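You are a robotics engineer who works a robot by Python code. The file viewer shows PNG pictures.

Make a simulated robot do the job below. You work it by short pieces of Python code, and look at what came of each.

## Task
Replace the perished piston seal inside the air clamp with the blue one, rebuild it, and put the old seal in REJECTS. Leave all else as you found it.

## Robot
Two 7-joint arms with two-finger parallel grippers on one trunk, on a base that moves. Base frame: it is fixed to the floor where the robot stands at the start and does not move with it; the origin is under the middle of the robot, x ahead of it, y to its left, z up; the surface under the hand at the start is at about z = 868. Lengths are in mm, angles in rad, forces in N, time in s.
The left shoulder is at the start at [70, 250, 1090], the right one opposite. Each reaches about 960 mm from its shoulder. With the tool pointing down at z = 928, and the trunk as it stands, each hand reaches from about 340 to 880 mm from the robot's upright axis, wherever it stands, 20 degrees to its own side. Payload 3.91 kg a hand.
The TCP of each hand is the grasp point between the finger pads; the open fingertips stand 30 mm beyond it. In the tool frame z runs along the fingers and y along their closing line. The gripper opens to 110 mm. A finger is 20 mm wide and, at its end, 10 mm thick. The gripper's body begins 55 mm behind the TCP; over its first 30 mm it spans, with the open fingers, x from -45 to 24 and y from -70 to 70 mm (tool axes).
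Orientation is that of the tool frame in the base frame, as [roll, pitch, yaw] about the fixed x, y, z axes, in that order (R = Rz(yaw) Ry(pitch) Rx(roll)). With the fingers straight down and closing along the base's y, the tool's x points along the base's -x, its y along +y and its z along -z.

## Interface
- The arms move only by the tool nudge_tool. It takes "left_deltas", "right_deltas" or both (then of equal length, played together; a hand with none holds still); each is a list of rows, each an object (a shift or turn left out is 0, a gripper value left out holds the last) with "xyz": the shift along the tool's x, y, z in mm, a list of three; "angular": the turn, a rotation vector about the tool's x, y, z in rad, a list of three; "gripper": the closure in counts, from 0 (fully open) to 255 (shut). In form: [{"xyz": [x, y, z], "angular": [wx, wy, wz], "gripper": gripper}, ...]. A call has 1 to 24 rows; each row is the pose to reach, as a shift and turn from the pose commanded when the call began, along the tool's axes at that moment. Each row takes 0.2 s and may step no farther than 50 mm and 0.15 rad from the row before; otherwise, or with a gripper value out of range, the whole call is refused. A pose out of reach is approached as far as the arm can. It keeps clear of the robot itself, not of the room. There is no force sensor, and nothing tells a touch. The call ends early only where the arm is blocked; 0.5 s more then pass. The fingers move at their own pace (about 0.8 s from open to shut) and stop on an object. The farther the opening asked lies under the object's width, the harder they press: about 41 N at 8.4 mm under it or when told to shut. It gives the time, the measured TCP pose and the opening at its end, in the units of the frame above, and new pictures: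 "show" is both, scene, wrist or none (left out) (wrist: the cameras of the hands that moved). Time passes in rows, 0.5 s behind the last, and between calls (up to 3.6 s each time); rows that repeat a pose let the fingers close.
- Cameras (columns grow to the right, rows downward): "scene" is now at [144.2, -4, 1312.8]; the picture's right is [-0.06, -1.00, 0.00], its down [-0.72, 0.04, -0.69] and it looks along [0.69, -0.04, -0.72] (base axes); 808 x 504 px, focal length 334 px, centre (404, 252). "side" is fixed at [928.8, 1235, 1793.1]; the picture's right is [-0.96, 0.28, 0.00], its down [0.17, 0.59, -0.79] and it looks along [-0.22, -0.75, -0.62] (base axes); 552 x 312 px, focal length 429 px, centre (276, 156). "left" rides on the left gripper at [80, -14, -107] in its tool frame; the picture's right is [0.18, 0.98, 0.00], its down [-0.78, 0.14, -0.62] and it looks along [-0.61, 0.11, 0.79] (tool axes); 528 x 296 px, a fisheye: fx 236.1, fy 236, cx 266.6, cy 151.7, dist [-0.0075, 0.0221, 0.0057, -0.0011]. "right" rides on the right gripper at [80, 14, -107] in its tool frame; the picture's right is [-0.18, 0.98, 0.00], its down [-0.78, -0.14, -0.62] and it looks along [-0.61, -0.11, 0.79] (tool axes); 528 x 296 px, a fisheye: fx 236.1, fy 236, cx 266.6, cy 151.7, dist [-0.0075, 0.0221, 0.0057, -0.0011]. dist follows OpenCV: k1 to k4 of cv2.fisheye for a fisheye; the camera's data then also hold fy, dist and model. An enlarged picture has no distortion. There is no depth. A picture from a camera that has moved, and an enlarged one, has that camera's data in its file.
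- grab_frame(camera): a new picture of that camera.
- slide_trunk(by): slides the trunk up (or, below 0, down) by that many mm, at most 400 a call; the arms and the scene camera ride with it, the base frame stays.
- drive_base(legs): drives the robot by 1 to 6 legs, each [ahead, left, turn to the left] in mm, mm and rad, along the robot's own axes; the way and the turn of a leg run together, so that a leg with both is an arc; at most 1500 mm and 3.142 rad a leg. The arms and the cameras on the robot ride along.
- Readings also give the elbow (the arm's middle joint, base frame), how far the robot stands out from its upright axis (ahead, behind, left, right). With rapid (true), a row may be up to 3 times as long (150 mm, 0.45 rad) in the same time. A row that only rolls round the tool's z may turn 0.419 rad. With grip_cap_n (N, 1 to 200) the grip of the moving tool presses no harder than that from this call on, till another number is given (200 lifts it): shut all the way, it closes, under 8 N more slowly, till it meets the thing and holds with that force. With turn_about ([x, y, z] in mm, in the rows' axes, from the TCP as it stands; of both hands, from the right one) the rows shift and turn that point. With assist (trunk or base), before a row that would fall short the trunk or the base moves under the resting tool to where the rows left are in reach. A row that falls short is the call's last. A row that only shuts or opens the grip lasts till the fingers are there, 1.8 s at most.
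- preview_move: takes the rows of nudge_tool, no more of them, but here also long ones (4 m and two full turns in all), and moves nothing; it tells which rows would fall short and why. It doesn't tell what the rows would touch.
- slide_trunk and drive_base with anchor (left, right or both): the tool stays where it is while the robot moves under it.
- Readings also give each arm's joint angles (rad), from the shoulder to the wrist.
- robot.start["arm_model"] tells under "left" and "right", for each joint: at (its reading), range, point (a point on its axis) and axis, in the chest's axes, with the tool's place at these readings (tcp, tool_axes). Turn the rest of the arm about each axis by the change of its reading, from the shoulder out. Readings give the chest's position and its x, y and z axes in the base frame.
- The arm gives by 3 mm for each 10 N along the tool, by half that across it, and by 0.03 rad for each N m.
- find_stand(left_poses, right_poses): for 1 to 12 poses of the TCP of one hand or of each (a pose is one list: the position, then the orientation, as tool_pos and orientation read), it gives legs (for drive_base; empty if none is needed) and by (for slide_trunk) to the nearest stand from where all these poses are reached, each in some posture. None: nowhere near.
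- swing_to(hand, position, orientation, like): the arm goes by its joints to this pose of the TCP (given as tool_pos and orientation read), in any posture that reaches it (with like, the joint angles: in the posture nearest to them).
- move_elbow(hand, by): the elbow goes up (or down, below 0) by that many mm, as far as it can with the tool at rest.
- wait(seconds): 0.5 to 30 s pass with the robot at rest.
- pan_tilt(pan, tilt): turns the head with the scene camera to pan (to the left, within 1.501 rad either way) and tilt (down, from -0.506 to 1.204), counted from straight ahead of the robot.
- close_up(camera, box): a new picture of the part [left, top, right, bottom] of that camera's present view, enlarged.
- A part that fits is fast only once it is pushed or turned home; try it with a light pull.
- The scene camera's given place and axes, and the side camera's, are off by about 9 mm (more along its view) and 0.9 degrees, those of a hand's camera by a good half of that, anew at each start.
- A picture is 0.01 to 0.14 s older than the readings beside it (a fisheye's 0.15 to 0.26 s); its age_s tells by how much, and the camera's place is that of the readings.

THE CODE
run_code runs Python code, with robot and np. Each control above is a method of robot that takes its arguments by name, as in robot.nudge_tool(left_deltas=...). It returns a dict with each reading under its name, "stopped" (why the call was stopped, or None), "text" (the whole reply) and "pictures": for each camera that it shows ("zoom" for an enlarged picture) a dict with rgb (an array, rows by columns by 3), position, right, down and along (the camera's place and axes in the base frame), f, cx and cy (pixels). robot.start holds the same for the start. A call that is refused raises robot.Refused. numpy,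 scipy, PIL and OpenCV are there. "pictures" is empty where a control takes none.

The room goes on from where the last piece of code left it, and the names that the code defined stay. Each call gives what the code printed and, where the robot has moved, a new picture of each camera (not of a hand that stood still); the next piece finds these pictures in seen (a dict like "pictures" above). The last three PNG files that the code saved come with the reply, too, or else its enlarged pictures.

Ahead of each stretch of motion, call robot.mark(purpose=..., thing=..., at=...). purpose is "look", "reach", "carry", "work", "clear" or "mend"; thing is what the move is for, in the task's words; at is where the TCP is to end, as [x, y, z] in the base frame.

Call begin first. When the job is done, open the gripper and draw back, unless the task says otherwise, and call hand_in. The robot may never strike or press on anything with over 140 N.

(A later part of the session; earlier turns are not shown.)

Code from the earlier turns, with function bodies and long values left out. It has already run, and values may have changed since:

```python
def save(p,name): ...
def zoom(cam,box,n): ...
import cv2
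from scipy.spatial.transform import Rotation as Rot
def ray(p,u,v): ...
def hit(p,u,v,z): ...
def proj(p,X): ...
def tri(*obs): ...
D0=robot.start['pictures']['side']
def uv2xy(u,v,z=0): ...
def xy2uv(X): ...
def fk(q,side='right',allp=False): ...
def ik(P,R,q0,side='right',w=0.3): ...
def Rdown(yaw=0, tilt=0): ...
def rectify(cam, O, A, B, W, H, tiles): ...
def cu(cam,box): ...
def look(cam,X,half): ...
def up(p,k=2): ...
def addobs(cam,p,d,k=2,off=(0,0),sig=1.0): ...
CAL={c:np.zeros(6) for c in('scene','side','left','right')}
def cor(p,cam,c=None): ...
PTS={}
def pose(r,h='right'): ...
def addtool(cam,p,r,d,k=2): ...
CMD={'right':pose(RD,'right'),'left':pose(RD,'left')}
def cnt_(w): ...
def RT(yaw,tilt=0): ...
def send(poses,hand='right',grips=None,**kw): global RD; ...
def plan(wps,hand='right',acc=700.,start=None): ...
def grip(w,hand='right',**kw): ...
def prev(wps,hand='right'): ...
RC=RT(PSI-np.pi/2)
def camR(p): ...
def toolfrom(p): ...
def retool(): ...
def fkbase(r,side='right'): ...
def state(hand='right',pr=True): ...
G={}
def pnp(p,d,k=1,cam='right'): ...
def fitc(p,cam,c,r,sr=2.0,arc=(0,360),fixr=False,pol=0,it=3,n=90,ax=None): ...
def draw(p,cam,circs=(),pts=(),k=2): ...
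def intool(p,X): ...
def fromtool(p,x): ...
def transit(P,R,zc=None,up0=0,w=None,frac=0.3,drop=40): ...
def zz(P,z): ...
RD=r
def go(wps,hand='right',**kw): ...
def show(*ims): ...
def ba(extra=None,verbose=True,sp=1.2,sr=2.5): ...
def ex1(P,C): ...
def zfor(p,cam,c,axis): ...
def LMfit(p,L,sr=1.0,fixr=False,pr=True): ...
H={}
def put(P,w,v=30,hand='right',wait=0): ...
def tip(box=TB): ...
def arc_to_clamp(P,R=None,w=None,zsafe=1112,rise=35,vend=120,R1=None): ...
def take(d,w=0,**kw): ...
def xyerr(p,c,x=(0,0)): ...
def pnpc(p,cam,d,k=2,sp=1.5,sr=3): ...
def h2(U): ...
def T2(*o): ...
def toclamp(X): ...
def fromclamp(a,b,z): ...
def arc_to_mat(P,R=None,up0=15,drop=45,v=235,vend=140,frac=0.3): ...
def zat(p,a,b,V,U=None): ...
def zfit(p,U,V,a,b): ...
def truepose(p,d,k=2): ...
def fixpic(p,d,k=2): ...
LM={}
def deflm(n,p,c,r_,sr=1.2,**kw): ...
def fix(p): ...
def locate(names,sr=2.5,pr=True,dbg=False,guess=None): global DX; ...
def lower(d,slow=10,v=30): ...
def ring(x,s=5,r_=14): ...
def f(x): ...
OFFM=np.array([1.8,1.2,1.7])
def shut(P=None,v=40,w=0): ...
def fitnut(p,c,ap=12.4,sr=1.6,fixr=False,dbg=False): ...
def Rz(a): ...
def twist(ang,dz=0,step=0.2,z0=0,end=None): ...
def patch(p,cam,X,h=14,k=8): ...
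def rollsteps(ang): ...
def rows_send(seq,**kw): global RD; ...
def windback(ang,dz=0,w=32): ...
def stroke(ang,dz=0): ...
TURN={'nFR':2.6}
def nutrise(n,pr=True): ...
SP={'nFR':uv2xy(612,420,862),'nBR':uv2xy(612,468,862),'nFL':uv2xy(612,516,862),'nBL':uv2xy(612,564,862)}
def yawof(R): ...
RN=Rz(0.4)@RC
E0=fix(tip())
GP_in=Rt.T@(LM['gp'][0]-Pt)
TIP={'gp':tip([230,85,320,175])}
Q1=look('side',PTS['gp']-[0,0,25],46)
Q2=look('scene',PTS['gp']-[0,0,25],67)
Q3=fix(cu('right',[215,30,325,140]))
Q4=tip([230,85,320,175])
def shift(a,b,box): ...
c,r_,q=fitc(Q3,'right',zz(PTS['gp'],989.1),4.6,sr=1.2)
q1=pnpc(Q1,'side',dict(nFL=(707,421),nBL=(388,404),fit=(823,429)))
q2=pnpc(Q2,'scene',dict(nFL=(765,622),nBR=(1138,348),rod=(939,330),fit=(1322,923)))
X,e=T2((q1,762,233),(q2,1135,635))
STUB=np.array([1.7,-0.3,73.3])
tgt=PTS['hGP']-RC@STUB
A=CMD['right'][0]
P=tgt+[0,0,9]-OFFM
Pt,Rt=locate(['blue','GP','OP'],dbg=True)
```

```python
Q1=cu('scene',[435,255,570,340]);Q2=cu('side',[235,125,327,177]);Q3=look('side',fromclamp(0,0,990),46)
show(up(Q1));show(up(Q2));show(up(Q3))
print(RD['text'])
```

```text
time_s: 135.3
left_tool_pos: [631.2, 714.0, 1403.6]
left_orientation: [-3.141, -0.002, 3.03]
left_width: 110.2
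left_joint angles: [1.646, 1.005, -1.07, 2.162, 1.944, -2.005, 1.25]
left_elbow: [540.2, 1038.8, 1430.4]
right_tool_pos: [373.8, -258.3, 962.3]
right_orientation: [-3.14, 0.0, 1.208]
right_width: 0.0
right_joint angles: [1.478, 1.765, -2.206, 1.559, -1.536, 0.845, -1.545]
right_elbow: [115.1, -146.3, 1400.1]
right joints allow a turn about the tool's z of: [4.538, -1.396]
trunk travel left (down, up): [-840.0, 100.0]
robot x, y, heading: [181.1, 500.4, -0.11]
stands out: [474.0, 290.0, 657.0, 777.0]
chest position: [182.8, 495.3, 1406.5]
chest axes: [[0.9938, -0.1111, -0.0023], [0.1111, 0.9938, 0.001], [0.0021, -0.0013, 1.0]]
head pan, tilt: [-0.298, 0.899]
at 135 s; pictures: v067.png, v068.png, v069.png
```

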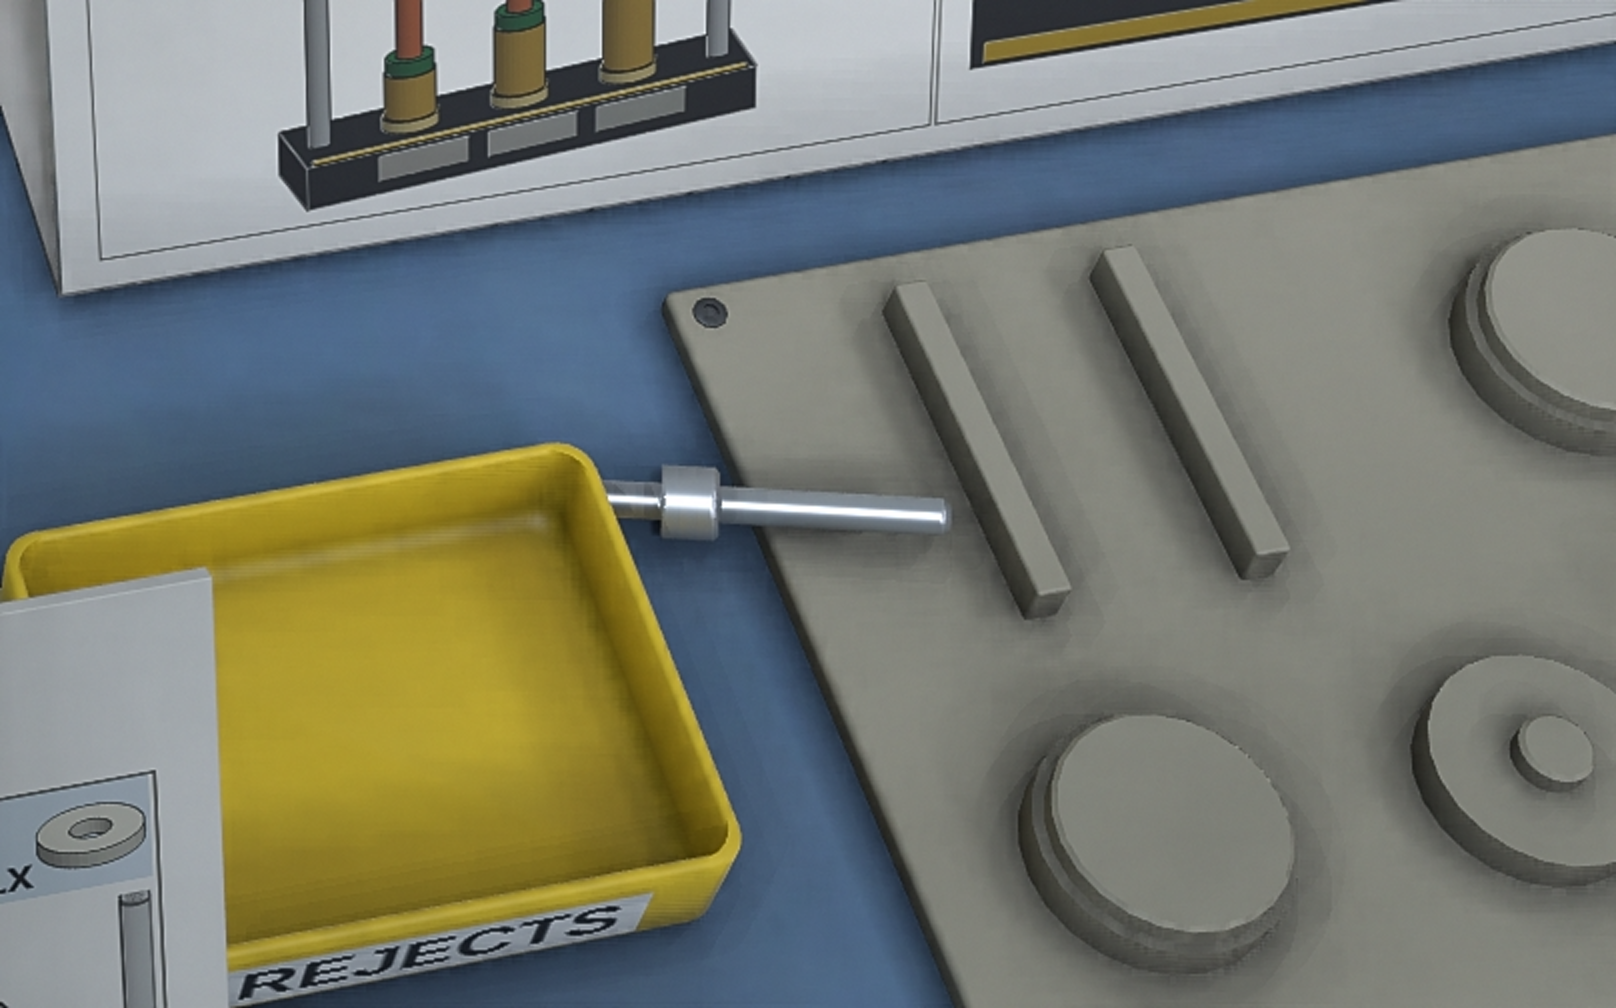

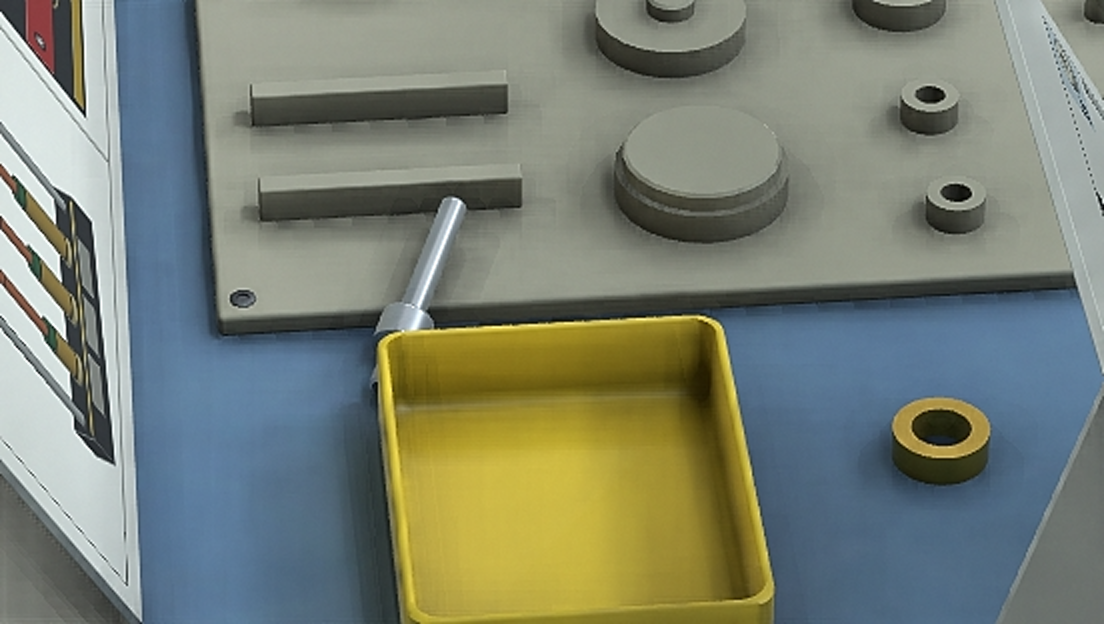

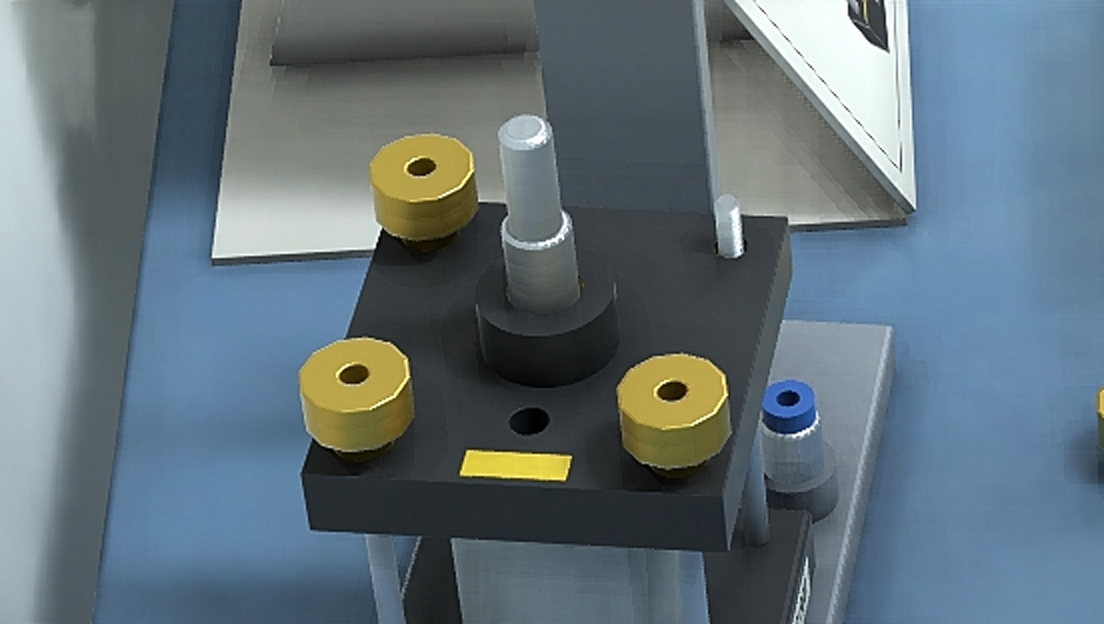

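```python
q1=pnpc(Q1,'scene',dict(sBL=(709,312),hD2=(1173,823),hG=(1555,750)));q2=pnpc(Q2,'side',dict(sBL=(243,298),hS1=(931,94),hS2=(956,192),hD2=(700,151)))
X1,e=T2((q1,949,515),(q2,455,202));print('pin top',X1,xy2uv(X1),e)
X2,e=T2((q1,717,504),(q2,406,320));print('collar top',X2,xy2uv(X2),e,np.linalg.norm(X1-X2))
X3,e=T2((q1,575,452),(q2,384,338));print('tray rim corner',xy2uv(X3),e)
X4,e=T2((q1,735,838),(q2,716,322));print('tray rim corner 2',xy2uv(X4),e)
PTS['pin1'],PTS['pin2']=X1,X2
a=D0['rgb'][145:190,260:305].astype(np.float32);b=seen['side']['rgb'][140:195,255:310].astype(np.float32)
m=cv2.matchTemplate(cv2.resize(b,None,fx=4,fy=4),cv2.resize(a[8:40,8:42],None,fx=4,fy=4),cv2.TM_CCOEFF_NORMED);print('tray shift px',np.array(cv2.minMaxLoc(m)[3])/4-13)
```

```text
pnp [-1.2 -1.1  1.4 -2.6  2.1 -2.1] rms px 1.19
pnp [ 0.3 -0.1  0.6  0.  -0.2 -0.5] rms px 0.75
pin top [588.57   28.476 880.344] [570.004 149.404 880.344] [0.31, 0.31]
collar top [614.659  67.074 869.419] [587.56  192.558 869.419] [0.0, 0.0] 47.852323217387024
tray rim corner [595.675 226.114 888.757] [0.22, 0.22]
tray rim corner 2 [501.606 226.504 890.639] [2.16, 2.16]
tray shift px [0. 0.]
at 135 s; pictures: none, as the robot has not moved
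```

```python
def RH(h,tilt=0): return RT(h-np.pi,tilt)   # h: heading of the tool's +x (camera side)
OFFC=np.array([0.3,2.5,1.3])
tgt=zz(PTS['nBR'],1029.5)
robot.mark(purpose="reach",thing="back right nut",at=list(tgt))
A=CMD['right'][0];P=tgt-OFFC
go([dict(P=zz(A+(P-A)*0.12,1040),b=70,w=34),dict(P=uv2xy(660,340,1105),R=RH(0.75),b=90),dict(P=zz(P,1095),b=25),dict(P=P,v=70)]);state()
E0=tip();c,ap,ph,q=fitnut(E0,PTS['nBR'],sr=3);print(intool(E0,c),ap,np.degrees(ph),q)
Pt,Rt=locate(['nBL','nFL','gph'])
Q1=look('side',PTS['nBR']+[0,0,90],70)
show(draw(E0,'right',[(c,ap)],k=1),up(Q1))
```

```text
t 140.8 rows 22 meas [ 861.4  289.5 1028.2] m-c [1.3 2.2 0. ] rot mrad [-0. -0.  5.] w 34.0 q [ 1.41  0.37 -1.8   1.19 -1.6   1.24 -0.03] 
   cam-tool [ 861.7  287.7 1029.5] cam-c [1.6 0.5 1.3] rot [ 2. -3.  8.]
[-0.247 -0.834 20.12 ] 12.068707259751822 9.2577153013266 0.9375
   true [ 861.63  289.17 1029.71] true-cmd [1.54 1.91 1.51] rot [ 2.1 -2.7  8. ] {'nBL': 0.39, 'nFL': 0.5, 'gph': 0.64} res [-0.01 -0.  ]
at 141 s; pictures: scene, right, side, v070.png
```

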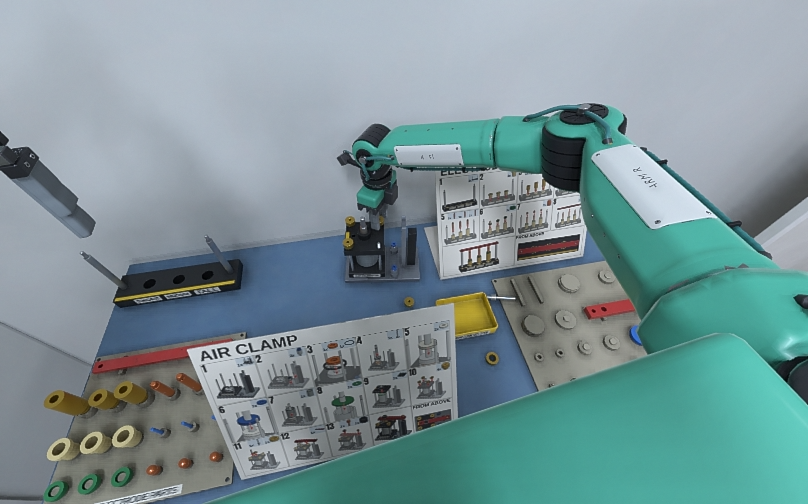

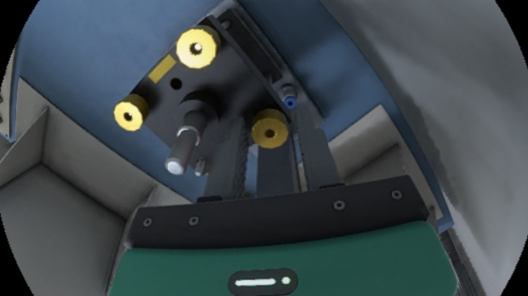

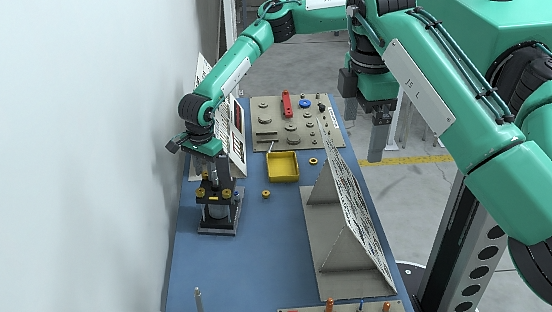

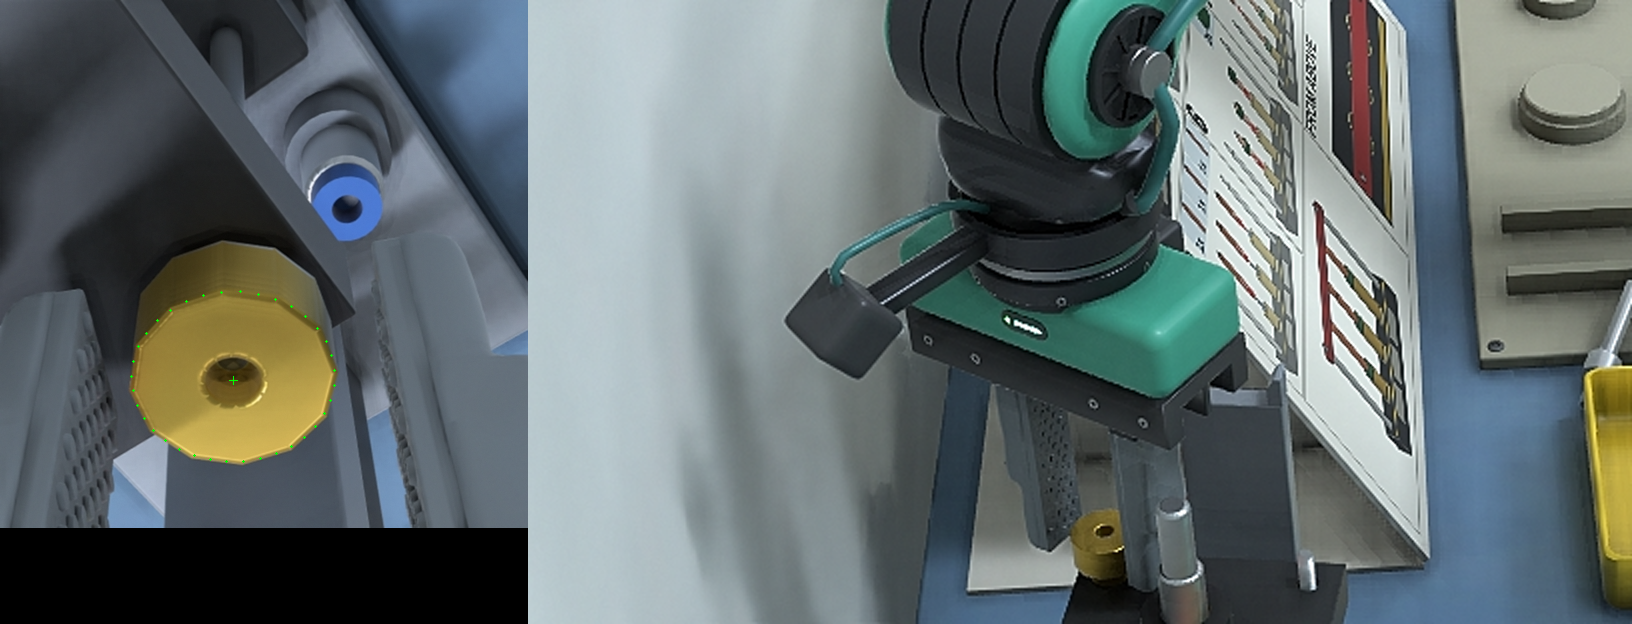

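```python
def cycle(ang,rise,pull=0.,w=32):
    """open, wind back by -ang, shut, turn by ang. rise: height change applied while open; pull: extra height after shutting"""
    s=np.sign(ang)
    back=[s*-0.14]+list(-s*0.14+rollsteps(-(ang-s*0.14)))
    seq=[(0,0,cnt_(w))]+[(rise,a,None) for a in back]+[(rise,-ang,255)]
    fw=rollsteps(ang) if abs(pull)<.01 else np.r_[s*0.14,s*0.14+rollsteps(ang-s*0.14)]
    seq+=[(rise+pull,-ang+a,None) for a in fw]
    if len(seq)<=24: return rows_send(seq)
    k=len(back)+2;rows_send(seq[:k]);return rows_send([(z-rise,a+ang,g) for z,a,g in seq[k:]])
shut(CMD['right'][0]+xyerr(E0,c));G['nBR']=CMD['right']
robot.mark(purpose="work",thing="back right nut (unscrew it)",at=list(zz(PTS['nBR'],1034)))
stroke(2.82);TURN['nBR']=2.82;nutrise('nBR')
for i in range(3):
    cycle(3.05,0.485);TURN['nBR']+=3.05;rs,mx,e=nutrise('nBR')
E0=tip();c,ap,ph,q=fitnut(E0,fromtool(E0,[0,0,20]),sr=2.5);print(intool(E0,c),ap,np.degrees(ph),q)
show(E0['rgb'],up(e))
```

```text
t 142.0 rows 4 meas [ 859.3  288.8 1028.2] m-c [-0.   1.1  0. ] rot mrad [-0.  3.  5.] w 23.8 q [ 1.41  0.38 -1.8   1.19 -1.6   1.24 -0.03] 
t 144.0 rows 8 m-c [2.7 3.7 1.6] rot [  8. -11.   6.] w 23.8 j7 -2.843 
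   rise 1.15 dx 28.125 ncc 0.56 thread says 0.45
t 149.3 rows 20 m-c [2.5 3.8 0.7] rot [  8. -11.   6.] w 23.4 j7 -2.845 
   rise 0.0 dx 23.125 ncc 0.56 thread says 0.93
t 154.6 rows 20 m-c [2.3 3.7 0.5] rot [ 7. -8. 11.] w 23.3 j7 -2.848 
   rise 1.31 dx 25.25 ncc 0.57 thread says 1.42
t 159.8 rows 20 m-c [2.2 4.8 1.4] rot [ 3. -4.  5.] w 23.6 j7 -2.841 
   rise 1.54 dx 24.0 ncc 0.58 thread says 1.91
[ 1.526  0.013 19.994] 12.012255162170245 4.177547172662732 0.9097222222222222
at 160 s; pictures: scene, right, side, v071.png
```

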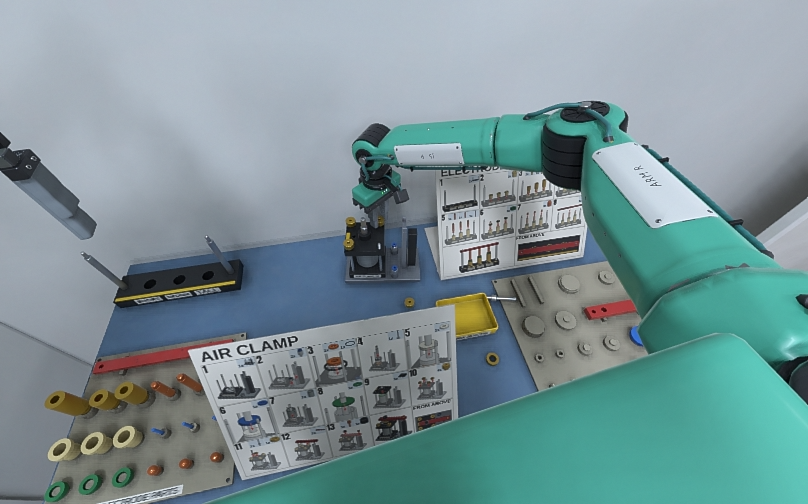

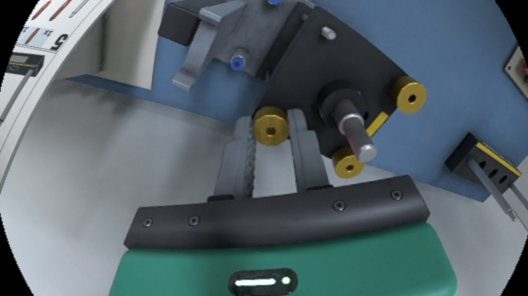

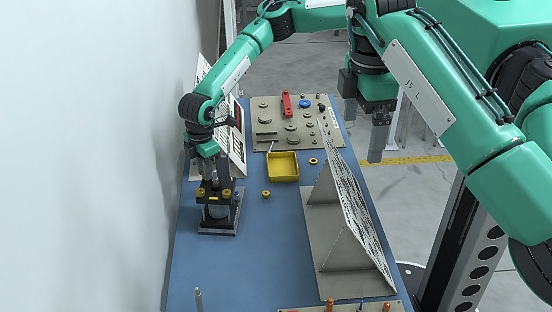

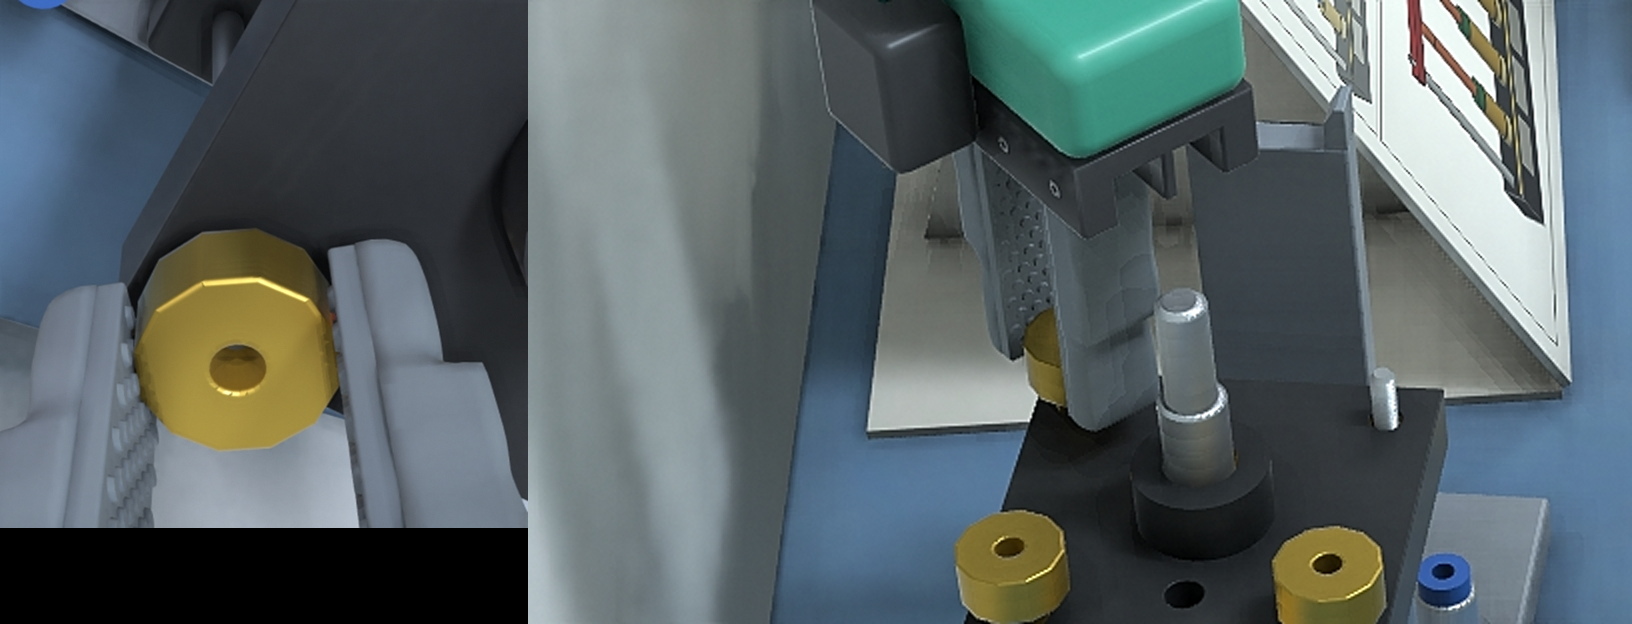

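```python
def rows_send(seq,dxy=(0,0),k0=1,**kw):
    global RD
    P,R=CMD['right'];rows=[];D=np.array([dxy[0],dxy[1],0.])
    for i,(dz,yw,g) in enumerate(seq):
        row={'xyz':[float(a) for a in R.T@((D if i>=k0 else 0*D)+[0,0,dz])],'angular':[0.,0.,float(-yw)]}
        if g is not None: row['gripper']=int(g)
        rows.append(row)
    r=robot.nudge_tool(right_deltas=rows,**kw);RD=r
    CMD['right']=(P+D+[0,0,seq[-1][0]],Rz(seq[-1][1])@R);Pm,Rm=pose(r)
    print('t %.1f rows %d'%(r['time_s'],len(rows)),'m-c',(Pm-CMD['right'][0]).round(1),'rot',(Rot.from_matrix(Rm@CMD['right'][1].T).as_rotvec()*1000).round(0),'w',r['right_width'],'j7',r['right_joint angles'][6],'STOP '+str(r['stopped']) if r['stopped'] else '')
    if r['stopped'] or 'short' in r['text']: print(r['text']);raise Exception('short')
    return r
def cycle(ang,rise,pull=0.,w=32,dxy=(0,0)):
    s=np.sign(ang)
    back=[s*-0.14]+list(-s*0.14+rollsteps(-(ang-s*0.14)))
    seq=[(0,0,cnt_(w))]+[(rise,a,None) for a in back]+[(rise,-ang,255)]
    fw=rollsteps(ang) if abs(pull)<.01 else np.r_[s*0.14,s*0.14+rollsteps(ang-s*0.14)]
    seq+=[(rise+pull,-ang+a,None) for a in fw]
    if len(seq)<=24: return rows_send(seq,dxy)
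    k=len(back)+2;rows_send(seq[:k],dxy);return rows_send([(z-rise,a+ang,g) for z,a,g in seq[k:]])
def nutin(z=20.):
    p=tip();c,ap,ph,q=fitnut(p,fromtool(p,[0,0,z]),sr=2.5);t=intool(p,c);print('   nut in tool',t.round(2),'ap',round(ap,2),'q',round(q,2));return t,p
def nutside(n):
    # height from the nut's upper left outline, which the fingers leave visible
    e=look('side',PTS[n],46);return e
cycle(3.05,0.485,dxy=(1.4,1.0));TURN['nBR']+=3.05;t,_=nutin()
for i in range(3):
    d=(0,0)
    cycle(3.05,0.485);TURN['nBR']+=3.05;t,_=nutin()
print(TURN['nBR']/2/np.pi);show(up(nutside('nBR')))
```

```text
t 165.0 rows 20 m-c [0.5 1.9 1.2] rot [-2. -3.  6.] w 23.7 j7 -2.848 
   nut in tool [ 0.17  0.   20.  ] ap 12.01 q 0.92
t 170.3 rows 20 m-c [0.6 2.  0.9] rot [-1. -4.  4.] w 23.9 j7 -2.841 
   nut in tool [ 0.2  -0.03 20.  ] ap 12.05 q 0.92
t 175.4 rows 20 m-c [0.4 1.8 1. ] rot [ 1. -3.  6.] w 23.9 j7 -2.847 
   nut in tool [ 0.16 -0.   20.  ] ap 12.05 q 0.9
t 180.7 rows 20 m-c [0.4 1.7 0.9] rot [ 2. -0.  7.] w 23.5 j7 -2.847 
   nut in tool [ 0.01 -0.   20.  ] ap 12.05 q 0.87
3.846774974531111
at 181 s; pictures: scene, side, v072.png
```

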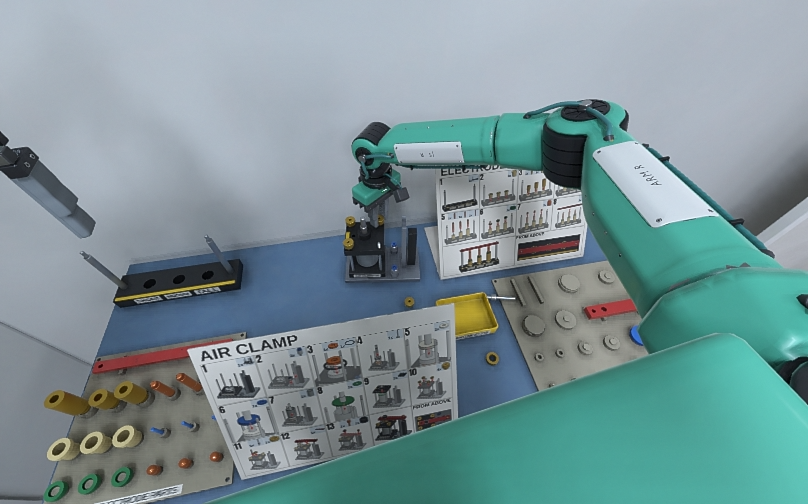

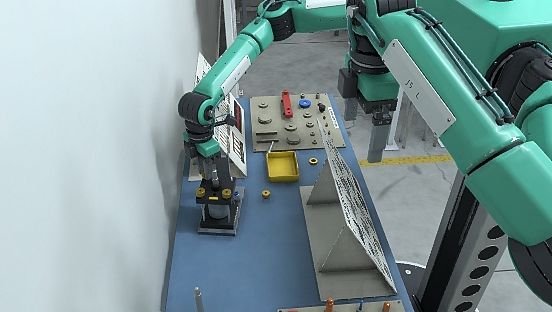

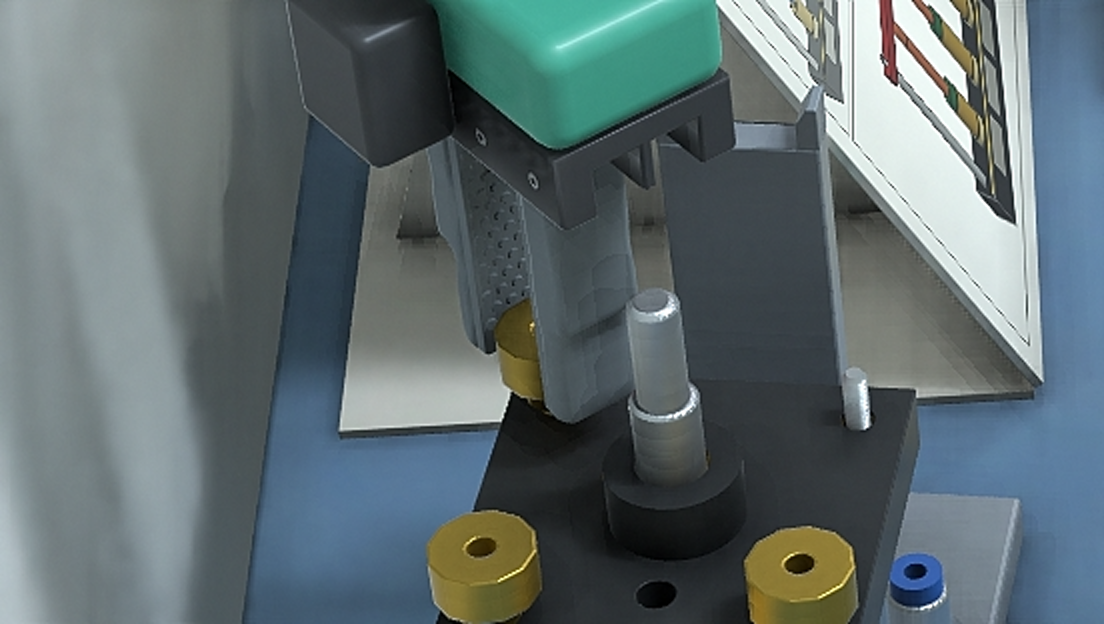

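```python
def handrise(e0,e1,P):
    a=patch(e0,'side',P,h=22,k=4);b=patch(e1,'side',P,h=40,k=4)
    m=cv2.matchTemplate(b,a,cv2.TM_CCOEFF_NORMED);_,mx,_,loc=cv2.minMaxLoc(m)
    rs=-(loc[1]-72)/4/1.66;print('   hand rose',round(rs,2),'dx px',(loc[0]-72)/4,'ncc',round(mx,2));return rs
def finish_off(n,ang=3.05,maxn=3):
    P=zz(PTS[n],1040);e0=look('side',P,46);first=True
    for i in range(maxn):
        cycle(ang,ang/2/np.pi if first else ang/2/np.pi-3,pull=3.0);first=False;TURN[n]+=ang
        e1=look('side',P,46);rs=handrise(e0,e1,P);print('   turns',round(TURN[n]/2/np.pi,2));e0=e1
        if rs>ang/2/np.pi+1.3: return True,e1
    return False,e1
free,e=finish_off('nBR');print(free);t,p=nutin();show(p['rgb'],up(e))
```

```text
t 186.0 rows 20 m-c [ 0.4  2.3 -1.6] rot [-1.  1.  5.] w 23.4 j7 -2.847 
   hand rose 2.56 dx px -1.75 ncc 0.92
   turns 4.33
True
   nut in tool [-0.15 -0.06 20.  ] ap 12.12 q 0.78
at 186 s; pictures: scene, side, v073.png
```

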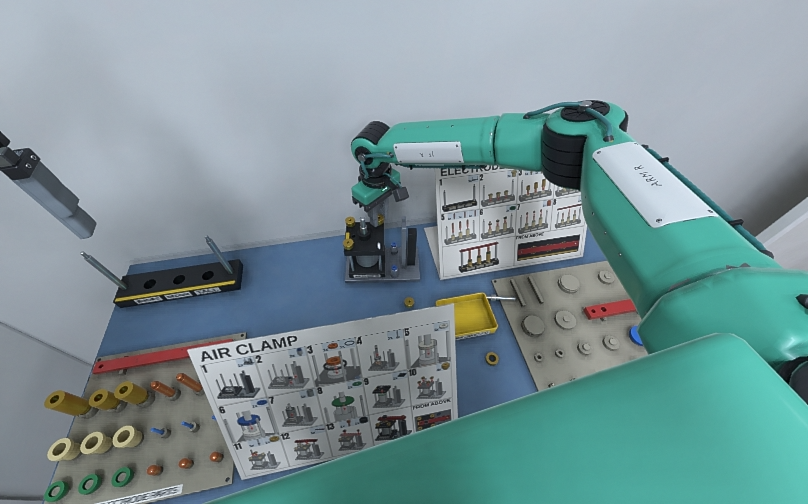

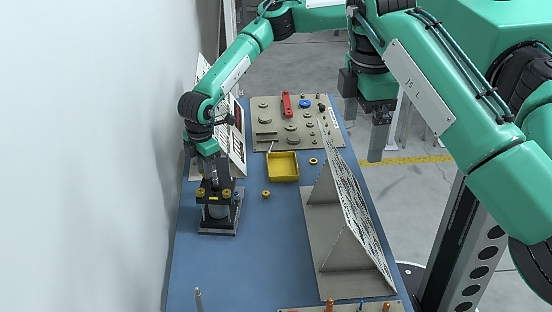

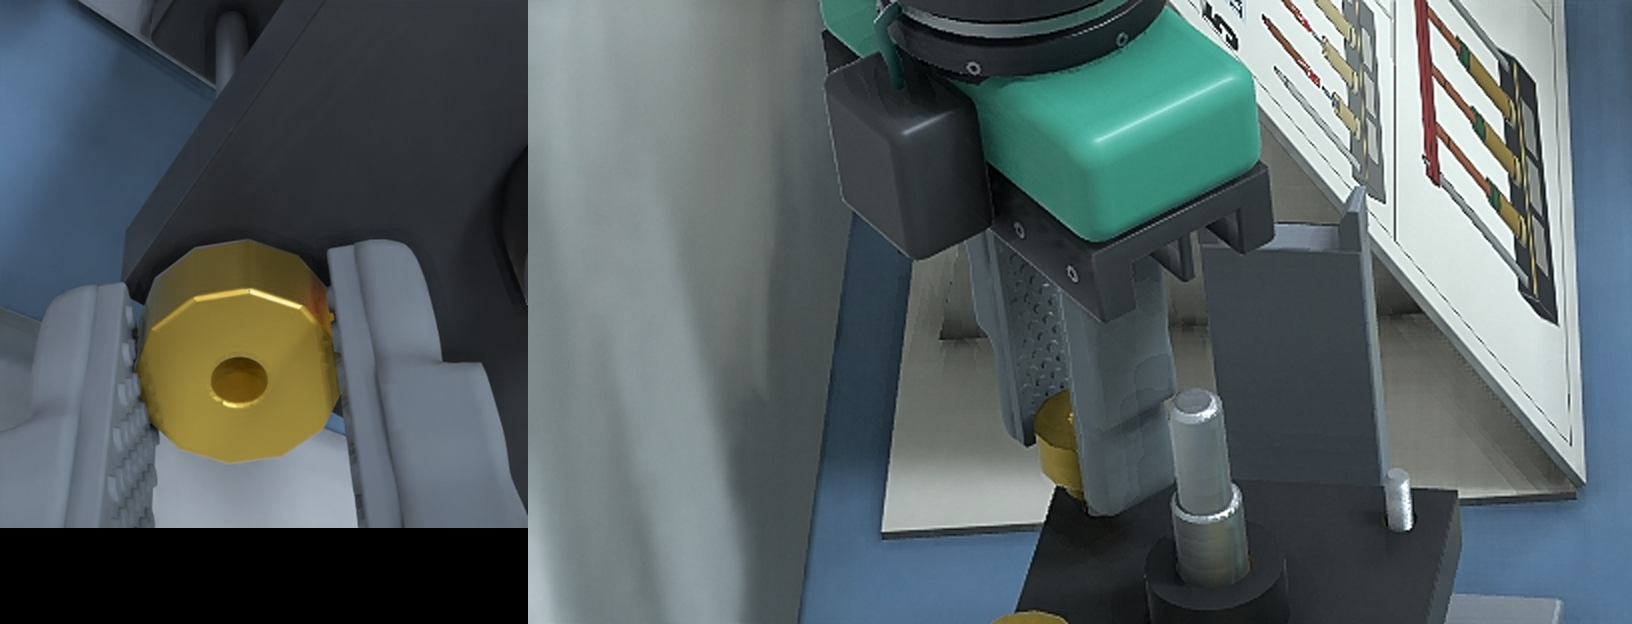

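```python
def nut_to_table(n,ztop=20.0,R1=None):
    robot.mark(purpose="carry",thing={'nBR':'back right','nFL':'front left','nBL':'back left'}[n]+" nut to the table",at=list(SP[n]+[0,0,40]))
    A,R=CMD['right'];P=zz(SP[n]-OFFC,879.6+ztop)
    wp=[dict(P=A+[0,0,14],b=4,v=60),dict(P=zz(A,1096),b=18,v=150),dict(P=zz(P,1085),R=Rz(0.75)@RC,b=60),dict(P=P+[0,0,45],R=RN,b=25),dict(P=P+[0,0,3],v=80)]
    print(len(plan(wp)[0]));go(wp);state();H[n]=(P,RN)
nut_to_table('nBR')
def sidepix(X): 
    e=look('side',X,46);return e
e=sidepix(SP['nBR']);t,p=nutin()
def side_nut(e,X):
    # nut top centre in the side view, with the known xy -> height
    q=cor(e,'side');c,ap,ph,qq=fitnut_any(e,'side',X);return c,ap,qq
import inspect
def fitnut_any(p,cam,c,**kw):
    if cam=='right': return fitnut(p,c,**kw)
    return fitnut(cor(cor(p,cam),'right',-CAL['right']),c,**kw)
Pn=toolfrom(p)[0];X=fromtool(p,t)
c1,ap,ph,q=fitnut_any(e,'side',X,sr=3,ap=12.07,fixr=True);print('held',X,c1,q,zfor(e,'side',c1,X))
c2,ap,ph,q=fitnut_any(e,'side',zz(PTS['s_nFR'],881),sr=3,ap=12.07,fixr=True);print('standing',c2,q,zfor(e,'side',c2,PTS['s_nFR']))
show(draw(e,'side',[(c1,12.3),(c2,12.3)]))
```

```text
20
t 190.3 rows 20 meas [694.7 330.3 902.5] m-c [-0.5  1.3 -0.1] rot mrad [3. 1. 3.] w 23.4 q [ 1.22  0.47 -1.93  1.59 -1.93  1.08 -0.45] 
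   cam-tool [695.4 331.  902.4] cam-c [ 0.2  2.  -0.2] rot [ 4. -0.  6.]
   nut in tool [-0.28 -0.08 20.  ] ap 12.05 q 0.83
held [695.31  330.794 882.444] [694.057 328.94  882.444] 0.4305555555555556 (np.float64(884.5), np.float64(0.997740277386464), np.float64(0.75))
standing [684.327 281.634 881.   ] 0.3263888888888889 (np.float64(880.42), np.float64(1.000636459428867), np.float64(1.59))
at 190 s; pictures: scene, right, side, v074.png
```

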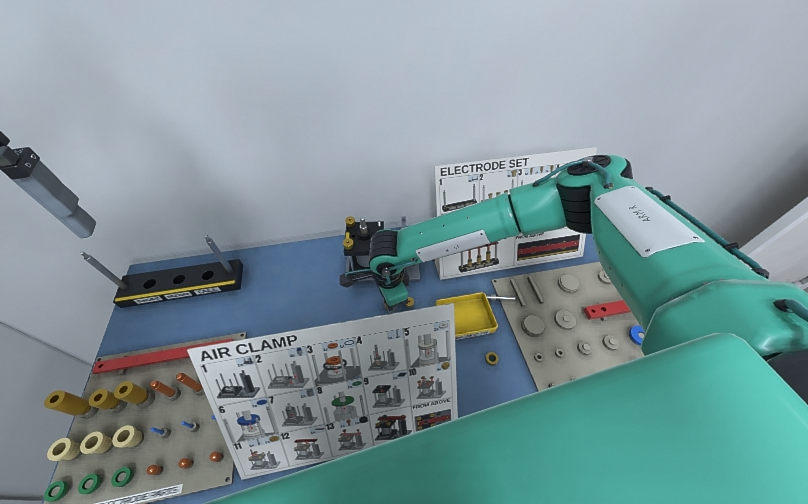

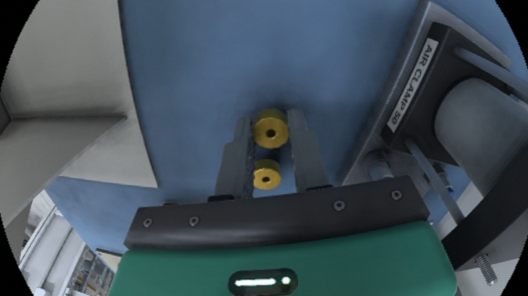

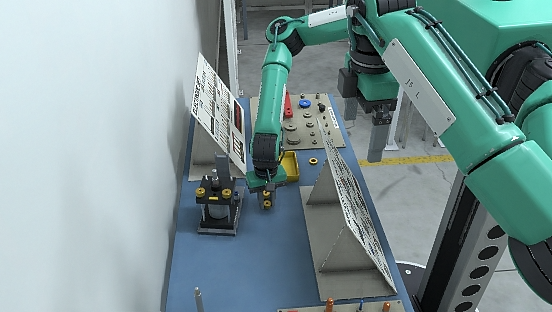

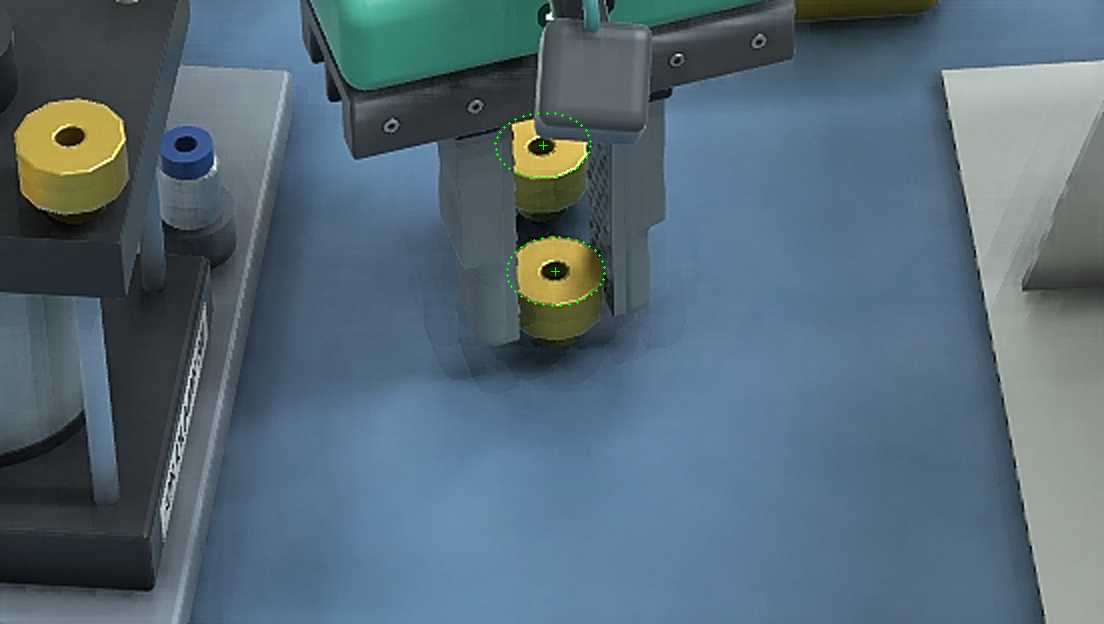

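```python
def leave_nut(n,dz):
    put(CMD['right'][0]+[0,0,dz],34,v=20);H[n]=CMD['right']
    robot.mark(purpose="clear",thing="nut on the table",at=list(CMD['right'][0]))
    p=tip();c,ap,ph,q=fitnut(p,fromtool(p,[0,0,20]),sr=2.5);o=cor(p,'right')['position'];PTS['s_'+n]=o+(c-o)*12.05/ap;HIN[n]=intool(p,PTS['s_'+n]);print('   standing',PTS['s_'+n].round(1),HIN[n].round(2),round(q,2));return p
HIN={'nFR':np.array([-2.4,0.1,22.8])}
p=leave_nut('nBR',-3.7)
tgt=zz(PTS['nFL'],1029.5)
robot.mark(purpose="reach",thing="front left nut",at=list(tgt))
A=CMD['right'][0];P=tgt-OFFC
go([dict(P=zz(A,1075),R=RH(1.1),b=45,v=220),dict(P=zz(P,1090),R=RH(-0.55),b=25),dict(P=P,R=RH(-0.95),v=200)]);state()
E0=tip();c,ap,ph,q=fitnut(E0,PTS['nFL'],sr=3);print(intool(E0,c),ap,np.degrees(ph),q)
show(p['rgb'],draw(E0,'right',[(c,ap)],k=1))
```

```text
t 191.2 rows 3 meas [694.9 330.2 899.1] m-c [-0.3  1.2  0.2] rot mrad [3. 2. 3.] w 33.9 q [ 1.22  0.46 -1.93  1.58 -1.94  1.08 -0.45] 
   standing [694.8 329.9 879.9] [ 0.04  0.05 20.26] 1.0
t 195.8 rows 21 meas [ 818.6  382.8 1028.9] m-c [-0.1  2.4  0.7] rot mrad [-1. -2.  1.] w 33.9 q [ 1.32  0.29 -1.67  1.31 -1.77  1.35  1.89] 
   cam-tool [ 818.   381.2 1029.5] cam-c [-0.7  0.8  1.3] rot [ 0. -1.  3.]
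[ 0.966 -1.047 20.011] 11.731372876552355 8.166975988685053 1.0
at 196 s; pictures: scene, right, side, v075.png
```

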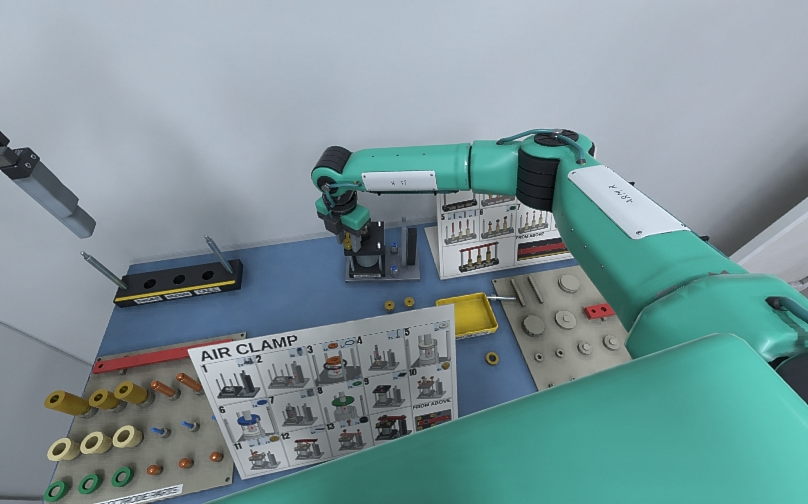

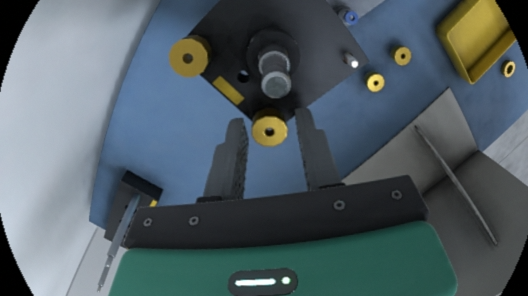

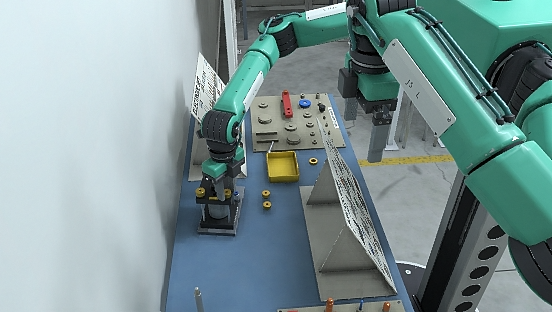

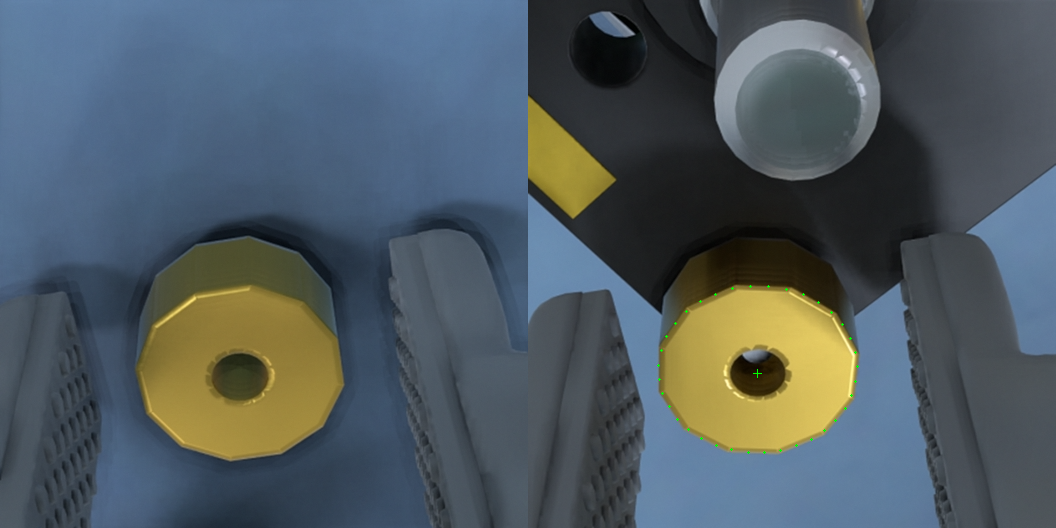

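```python
shut(CMD['right'][0]+xyerr(E0,c,(-0.3,0)));G['nFL']=CMD['right'];t,_=nutin()
def dx_fix(t,heading,gain=0.8):
    e=(t[0]+0.3)*gain
    return (e*np.cos(heading),e*np.sin(heading)) if abs(e)>0.4 else (0,0)
robot.mark(purpose="work",thing="front left nut (unscrew it)",at=list(zz(PTS['nFL'],1034)))
hd=yawof(CMD['right'][1]);a=RD['right_joint angles'][6]+2.85
stroke(a);TURN['nFL']=a;nutrise('nFL');d=dx_fix(t,hd)
for i in range(3):
    cycle(5.65,0.75 if i==0 else 0.9,dxy=d);TURN['nFL']+=5.65;t,_=nutin();nutrise('nFL');d=dx_fix(t,yawof(CMD['right'][1])-5.65)
print(TURN['nFL']/2/np.pi,d)
```

```text
t 197.2 rows 6 meas [ 820.1  382.4 1028.3] m-c [-0.2  2.4  0.1] rot mrad [-1. -4.  2.] w 24.0 q [ 1.32  0.29 -1.67  1.31 -1.77  1.35  1.88] 
   nut in tool [-2.66 -0.04 19.99] ap 12.02 q 0.83
t 200.3 rows 13 m-c [-3.2  3.5  2.1] rot [2. 4. 0.] w 24.0 j7 -2.833 
   rise 0.77 dx -0.25 ncc 0.87 thread says 0.75
t 204.8 rows 18 m-c [0.8 1.  2. ] rot [-5. -3.  1.] w 24.0 j7 2.803 
t 208.2 rows 15 m-c [-0.7  2.2  1.5] rot [ 4. -3.  1.] w 23.7 j7 -2.829 
   nut in tool [-0.58  0.01 20.  ] ap 12.0 q 0.91
   rise 1.69 dx -0.5 ncc 0.73 thread says 1.65
t 212.7 rows 18 m-c [0.7 1.  0.3] rot [-3.  1. -2.] w 23.4 j7 2.801 
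t 216.1 rows 15 m-c [-0.7  1.1  1.2] rot [4. 2. 6.] w 23.4 j7 -2.84 
   nut in tool [-1.53 -0.05 20.  ] ap 12.08 q 0.8
   rise 2.53 dx -0.75 ncc 0.75 thread says 2.55
t 220.7 rows 18 m-c [-0.   0.9  0.1] rot [-1.  1. -5.] w 23.3 j7 2.806 
t 224.1 rows 15 m-c [-1.5  1.3  1.8] rot [-2.  4.  6.] w 23.3 j7 -2.834 
   nut in tool [-0.52 -0.03 20.  ] ap 12.05 q 0.83
   rise 3.46 dx -0.875 ncc 0.65 thread says 3.45
3.4509566310615667 (0, 0)
at 224 s; pictures: scene, right, side, 438_zoom.png, 441_zoom.png, 443_zoom.png
```

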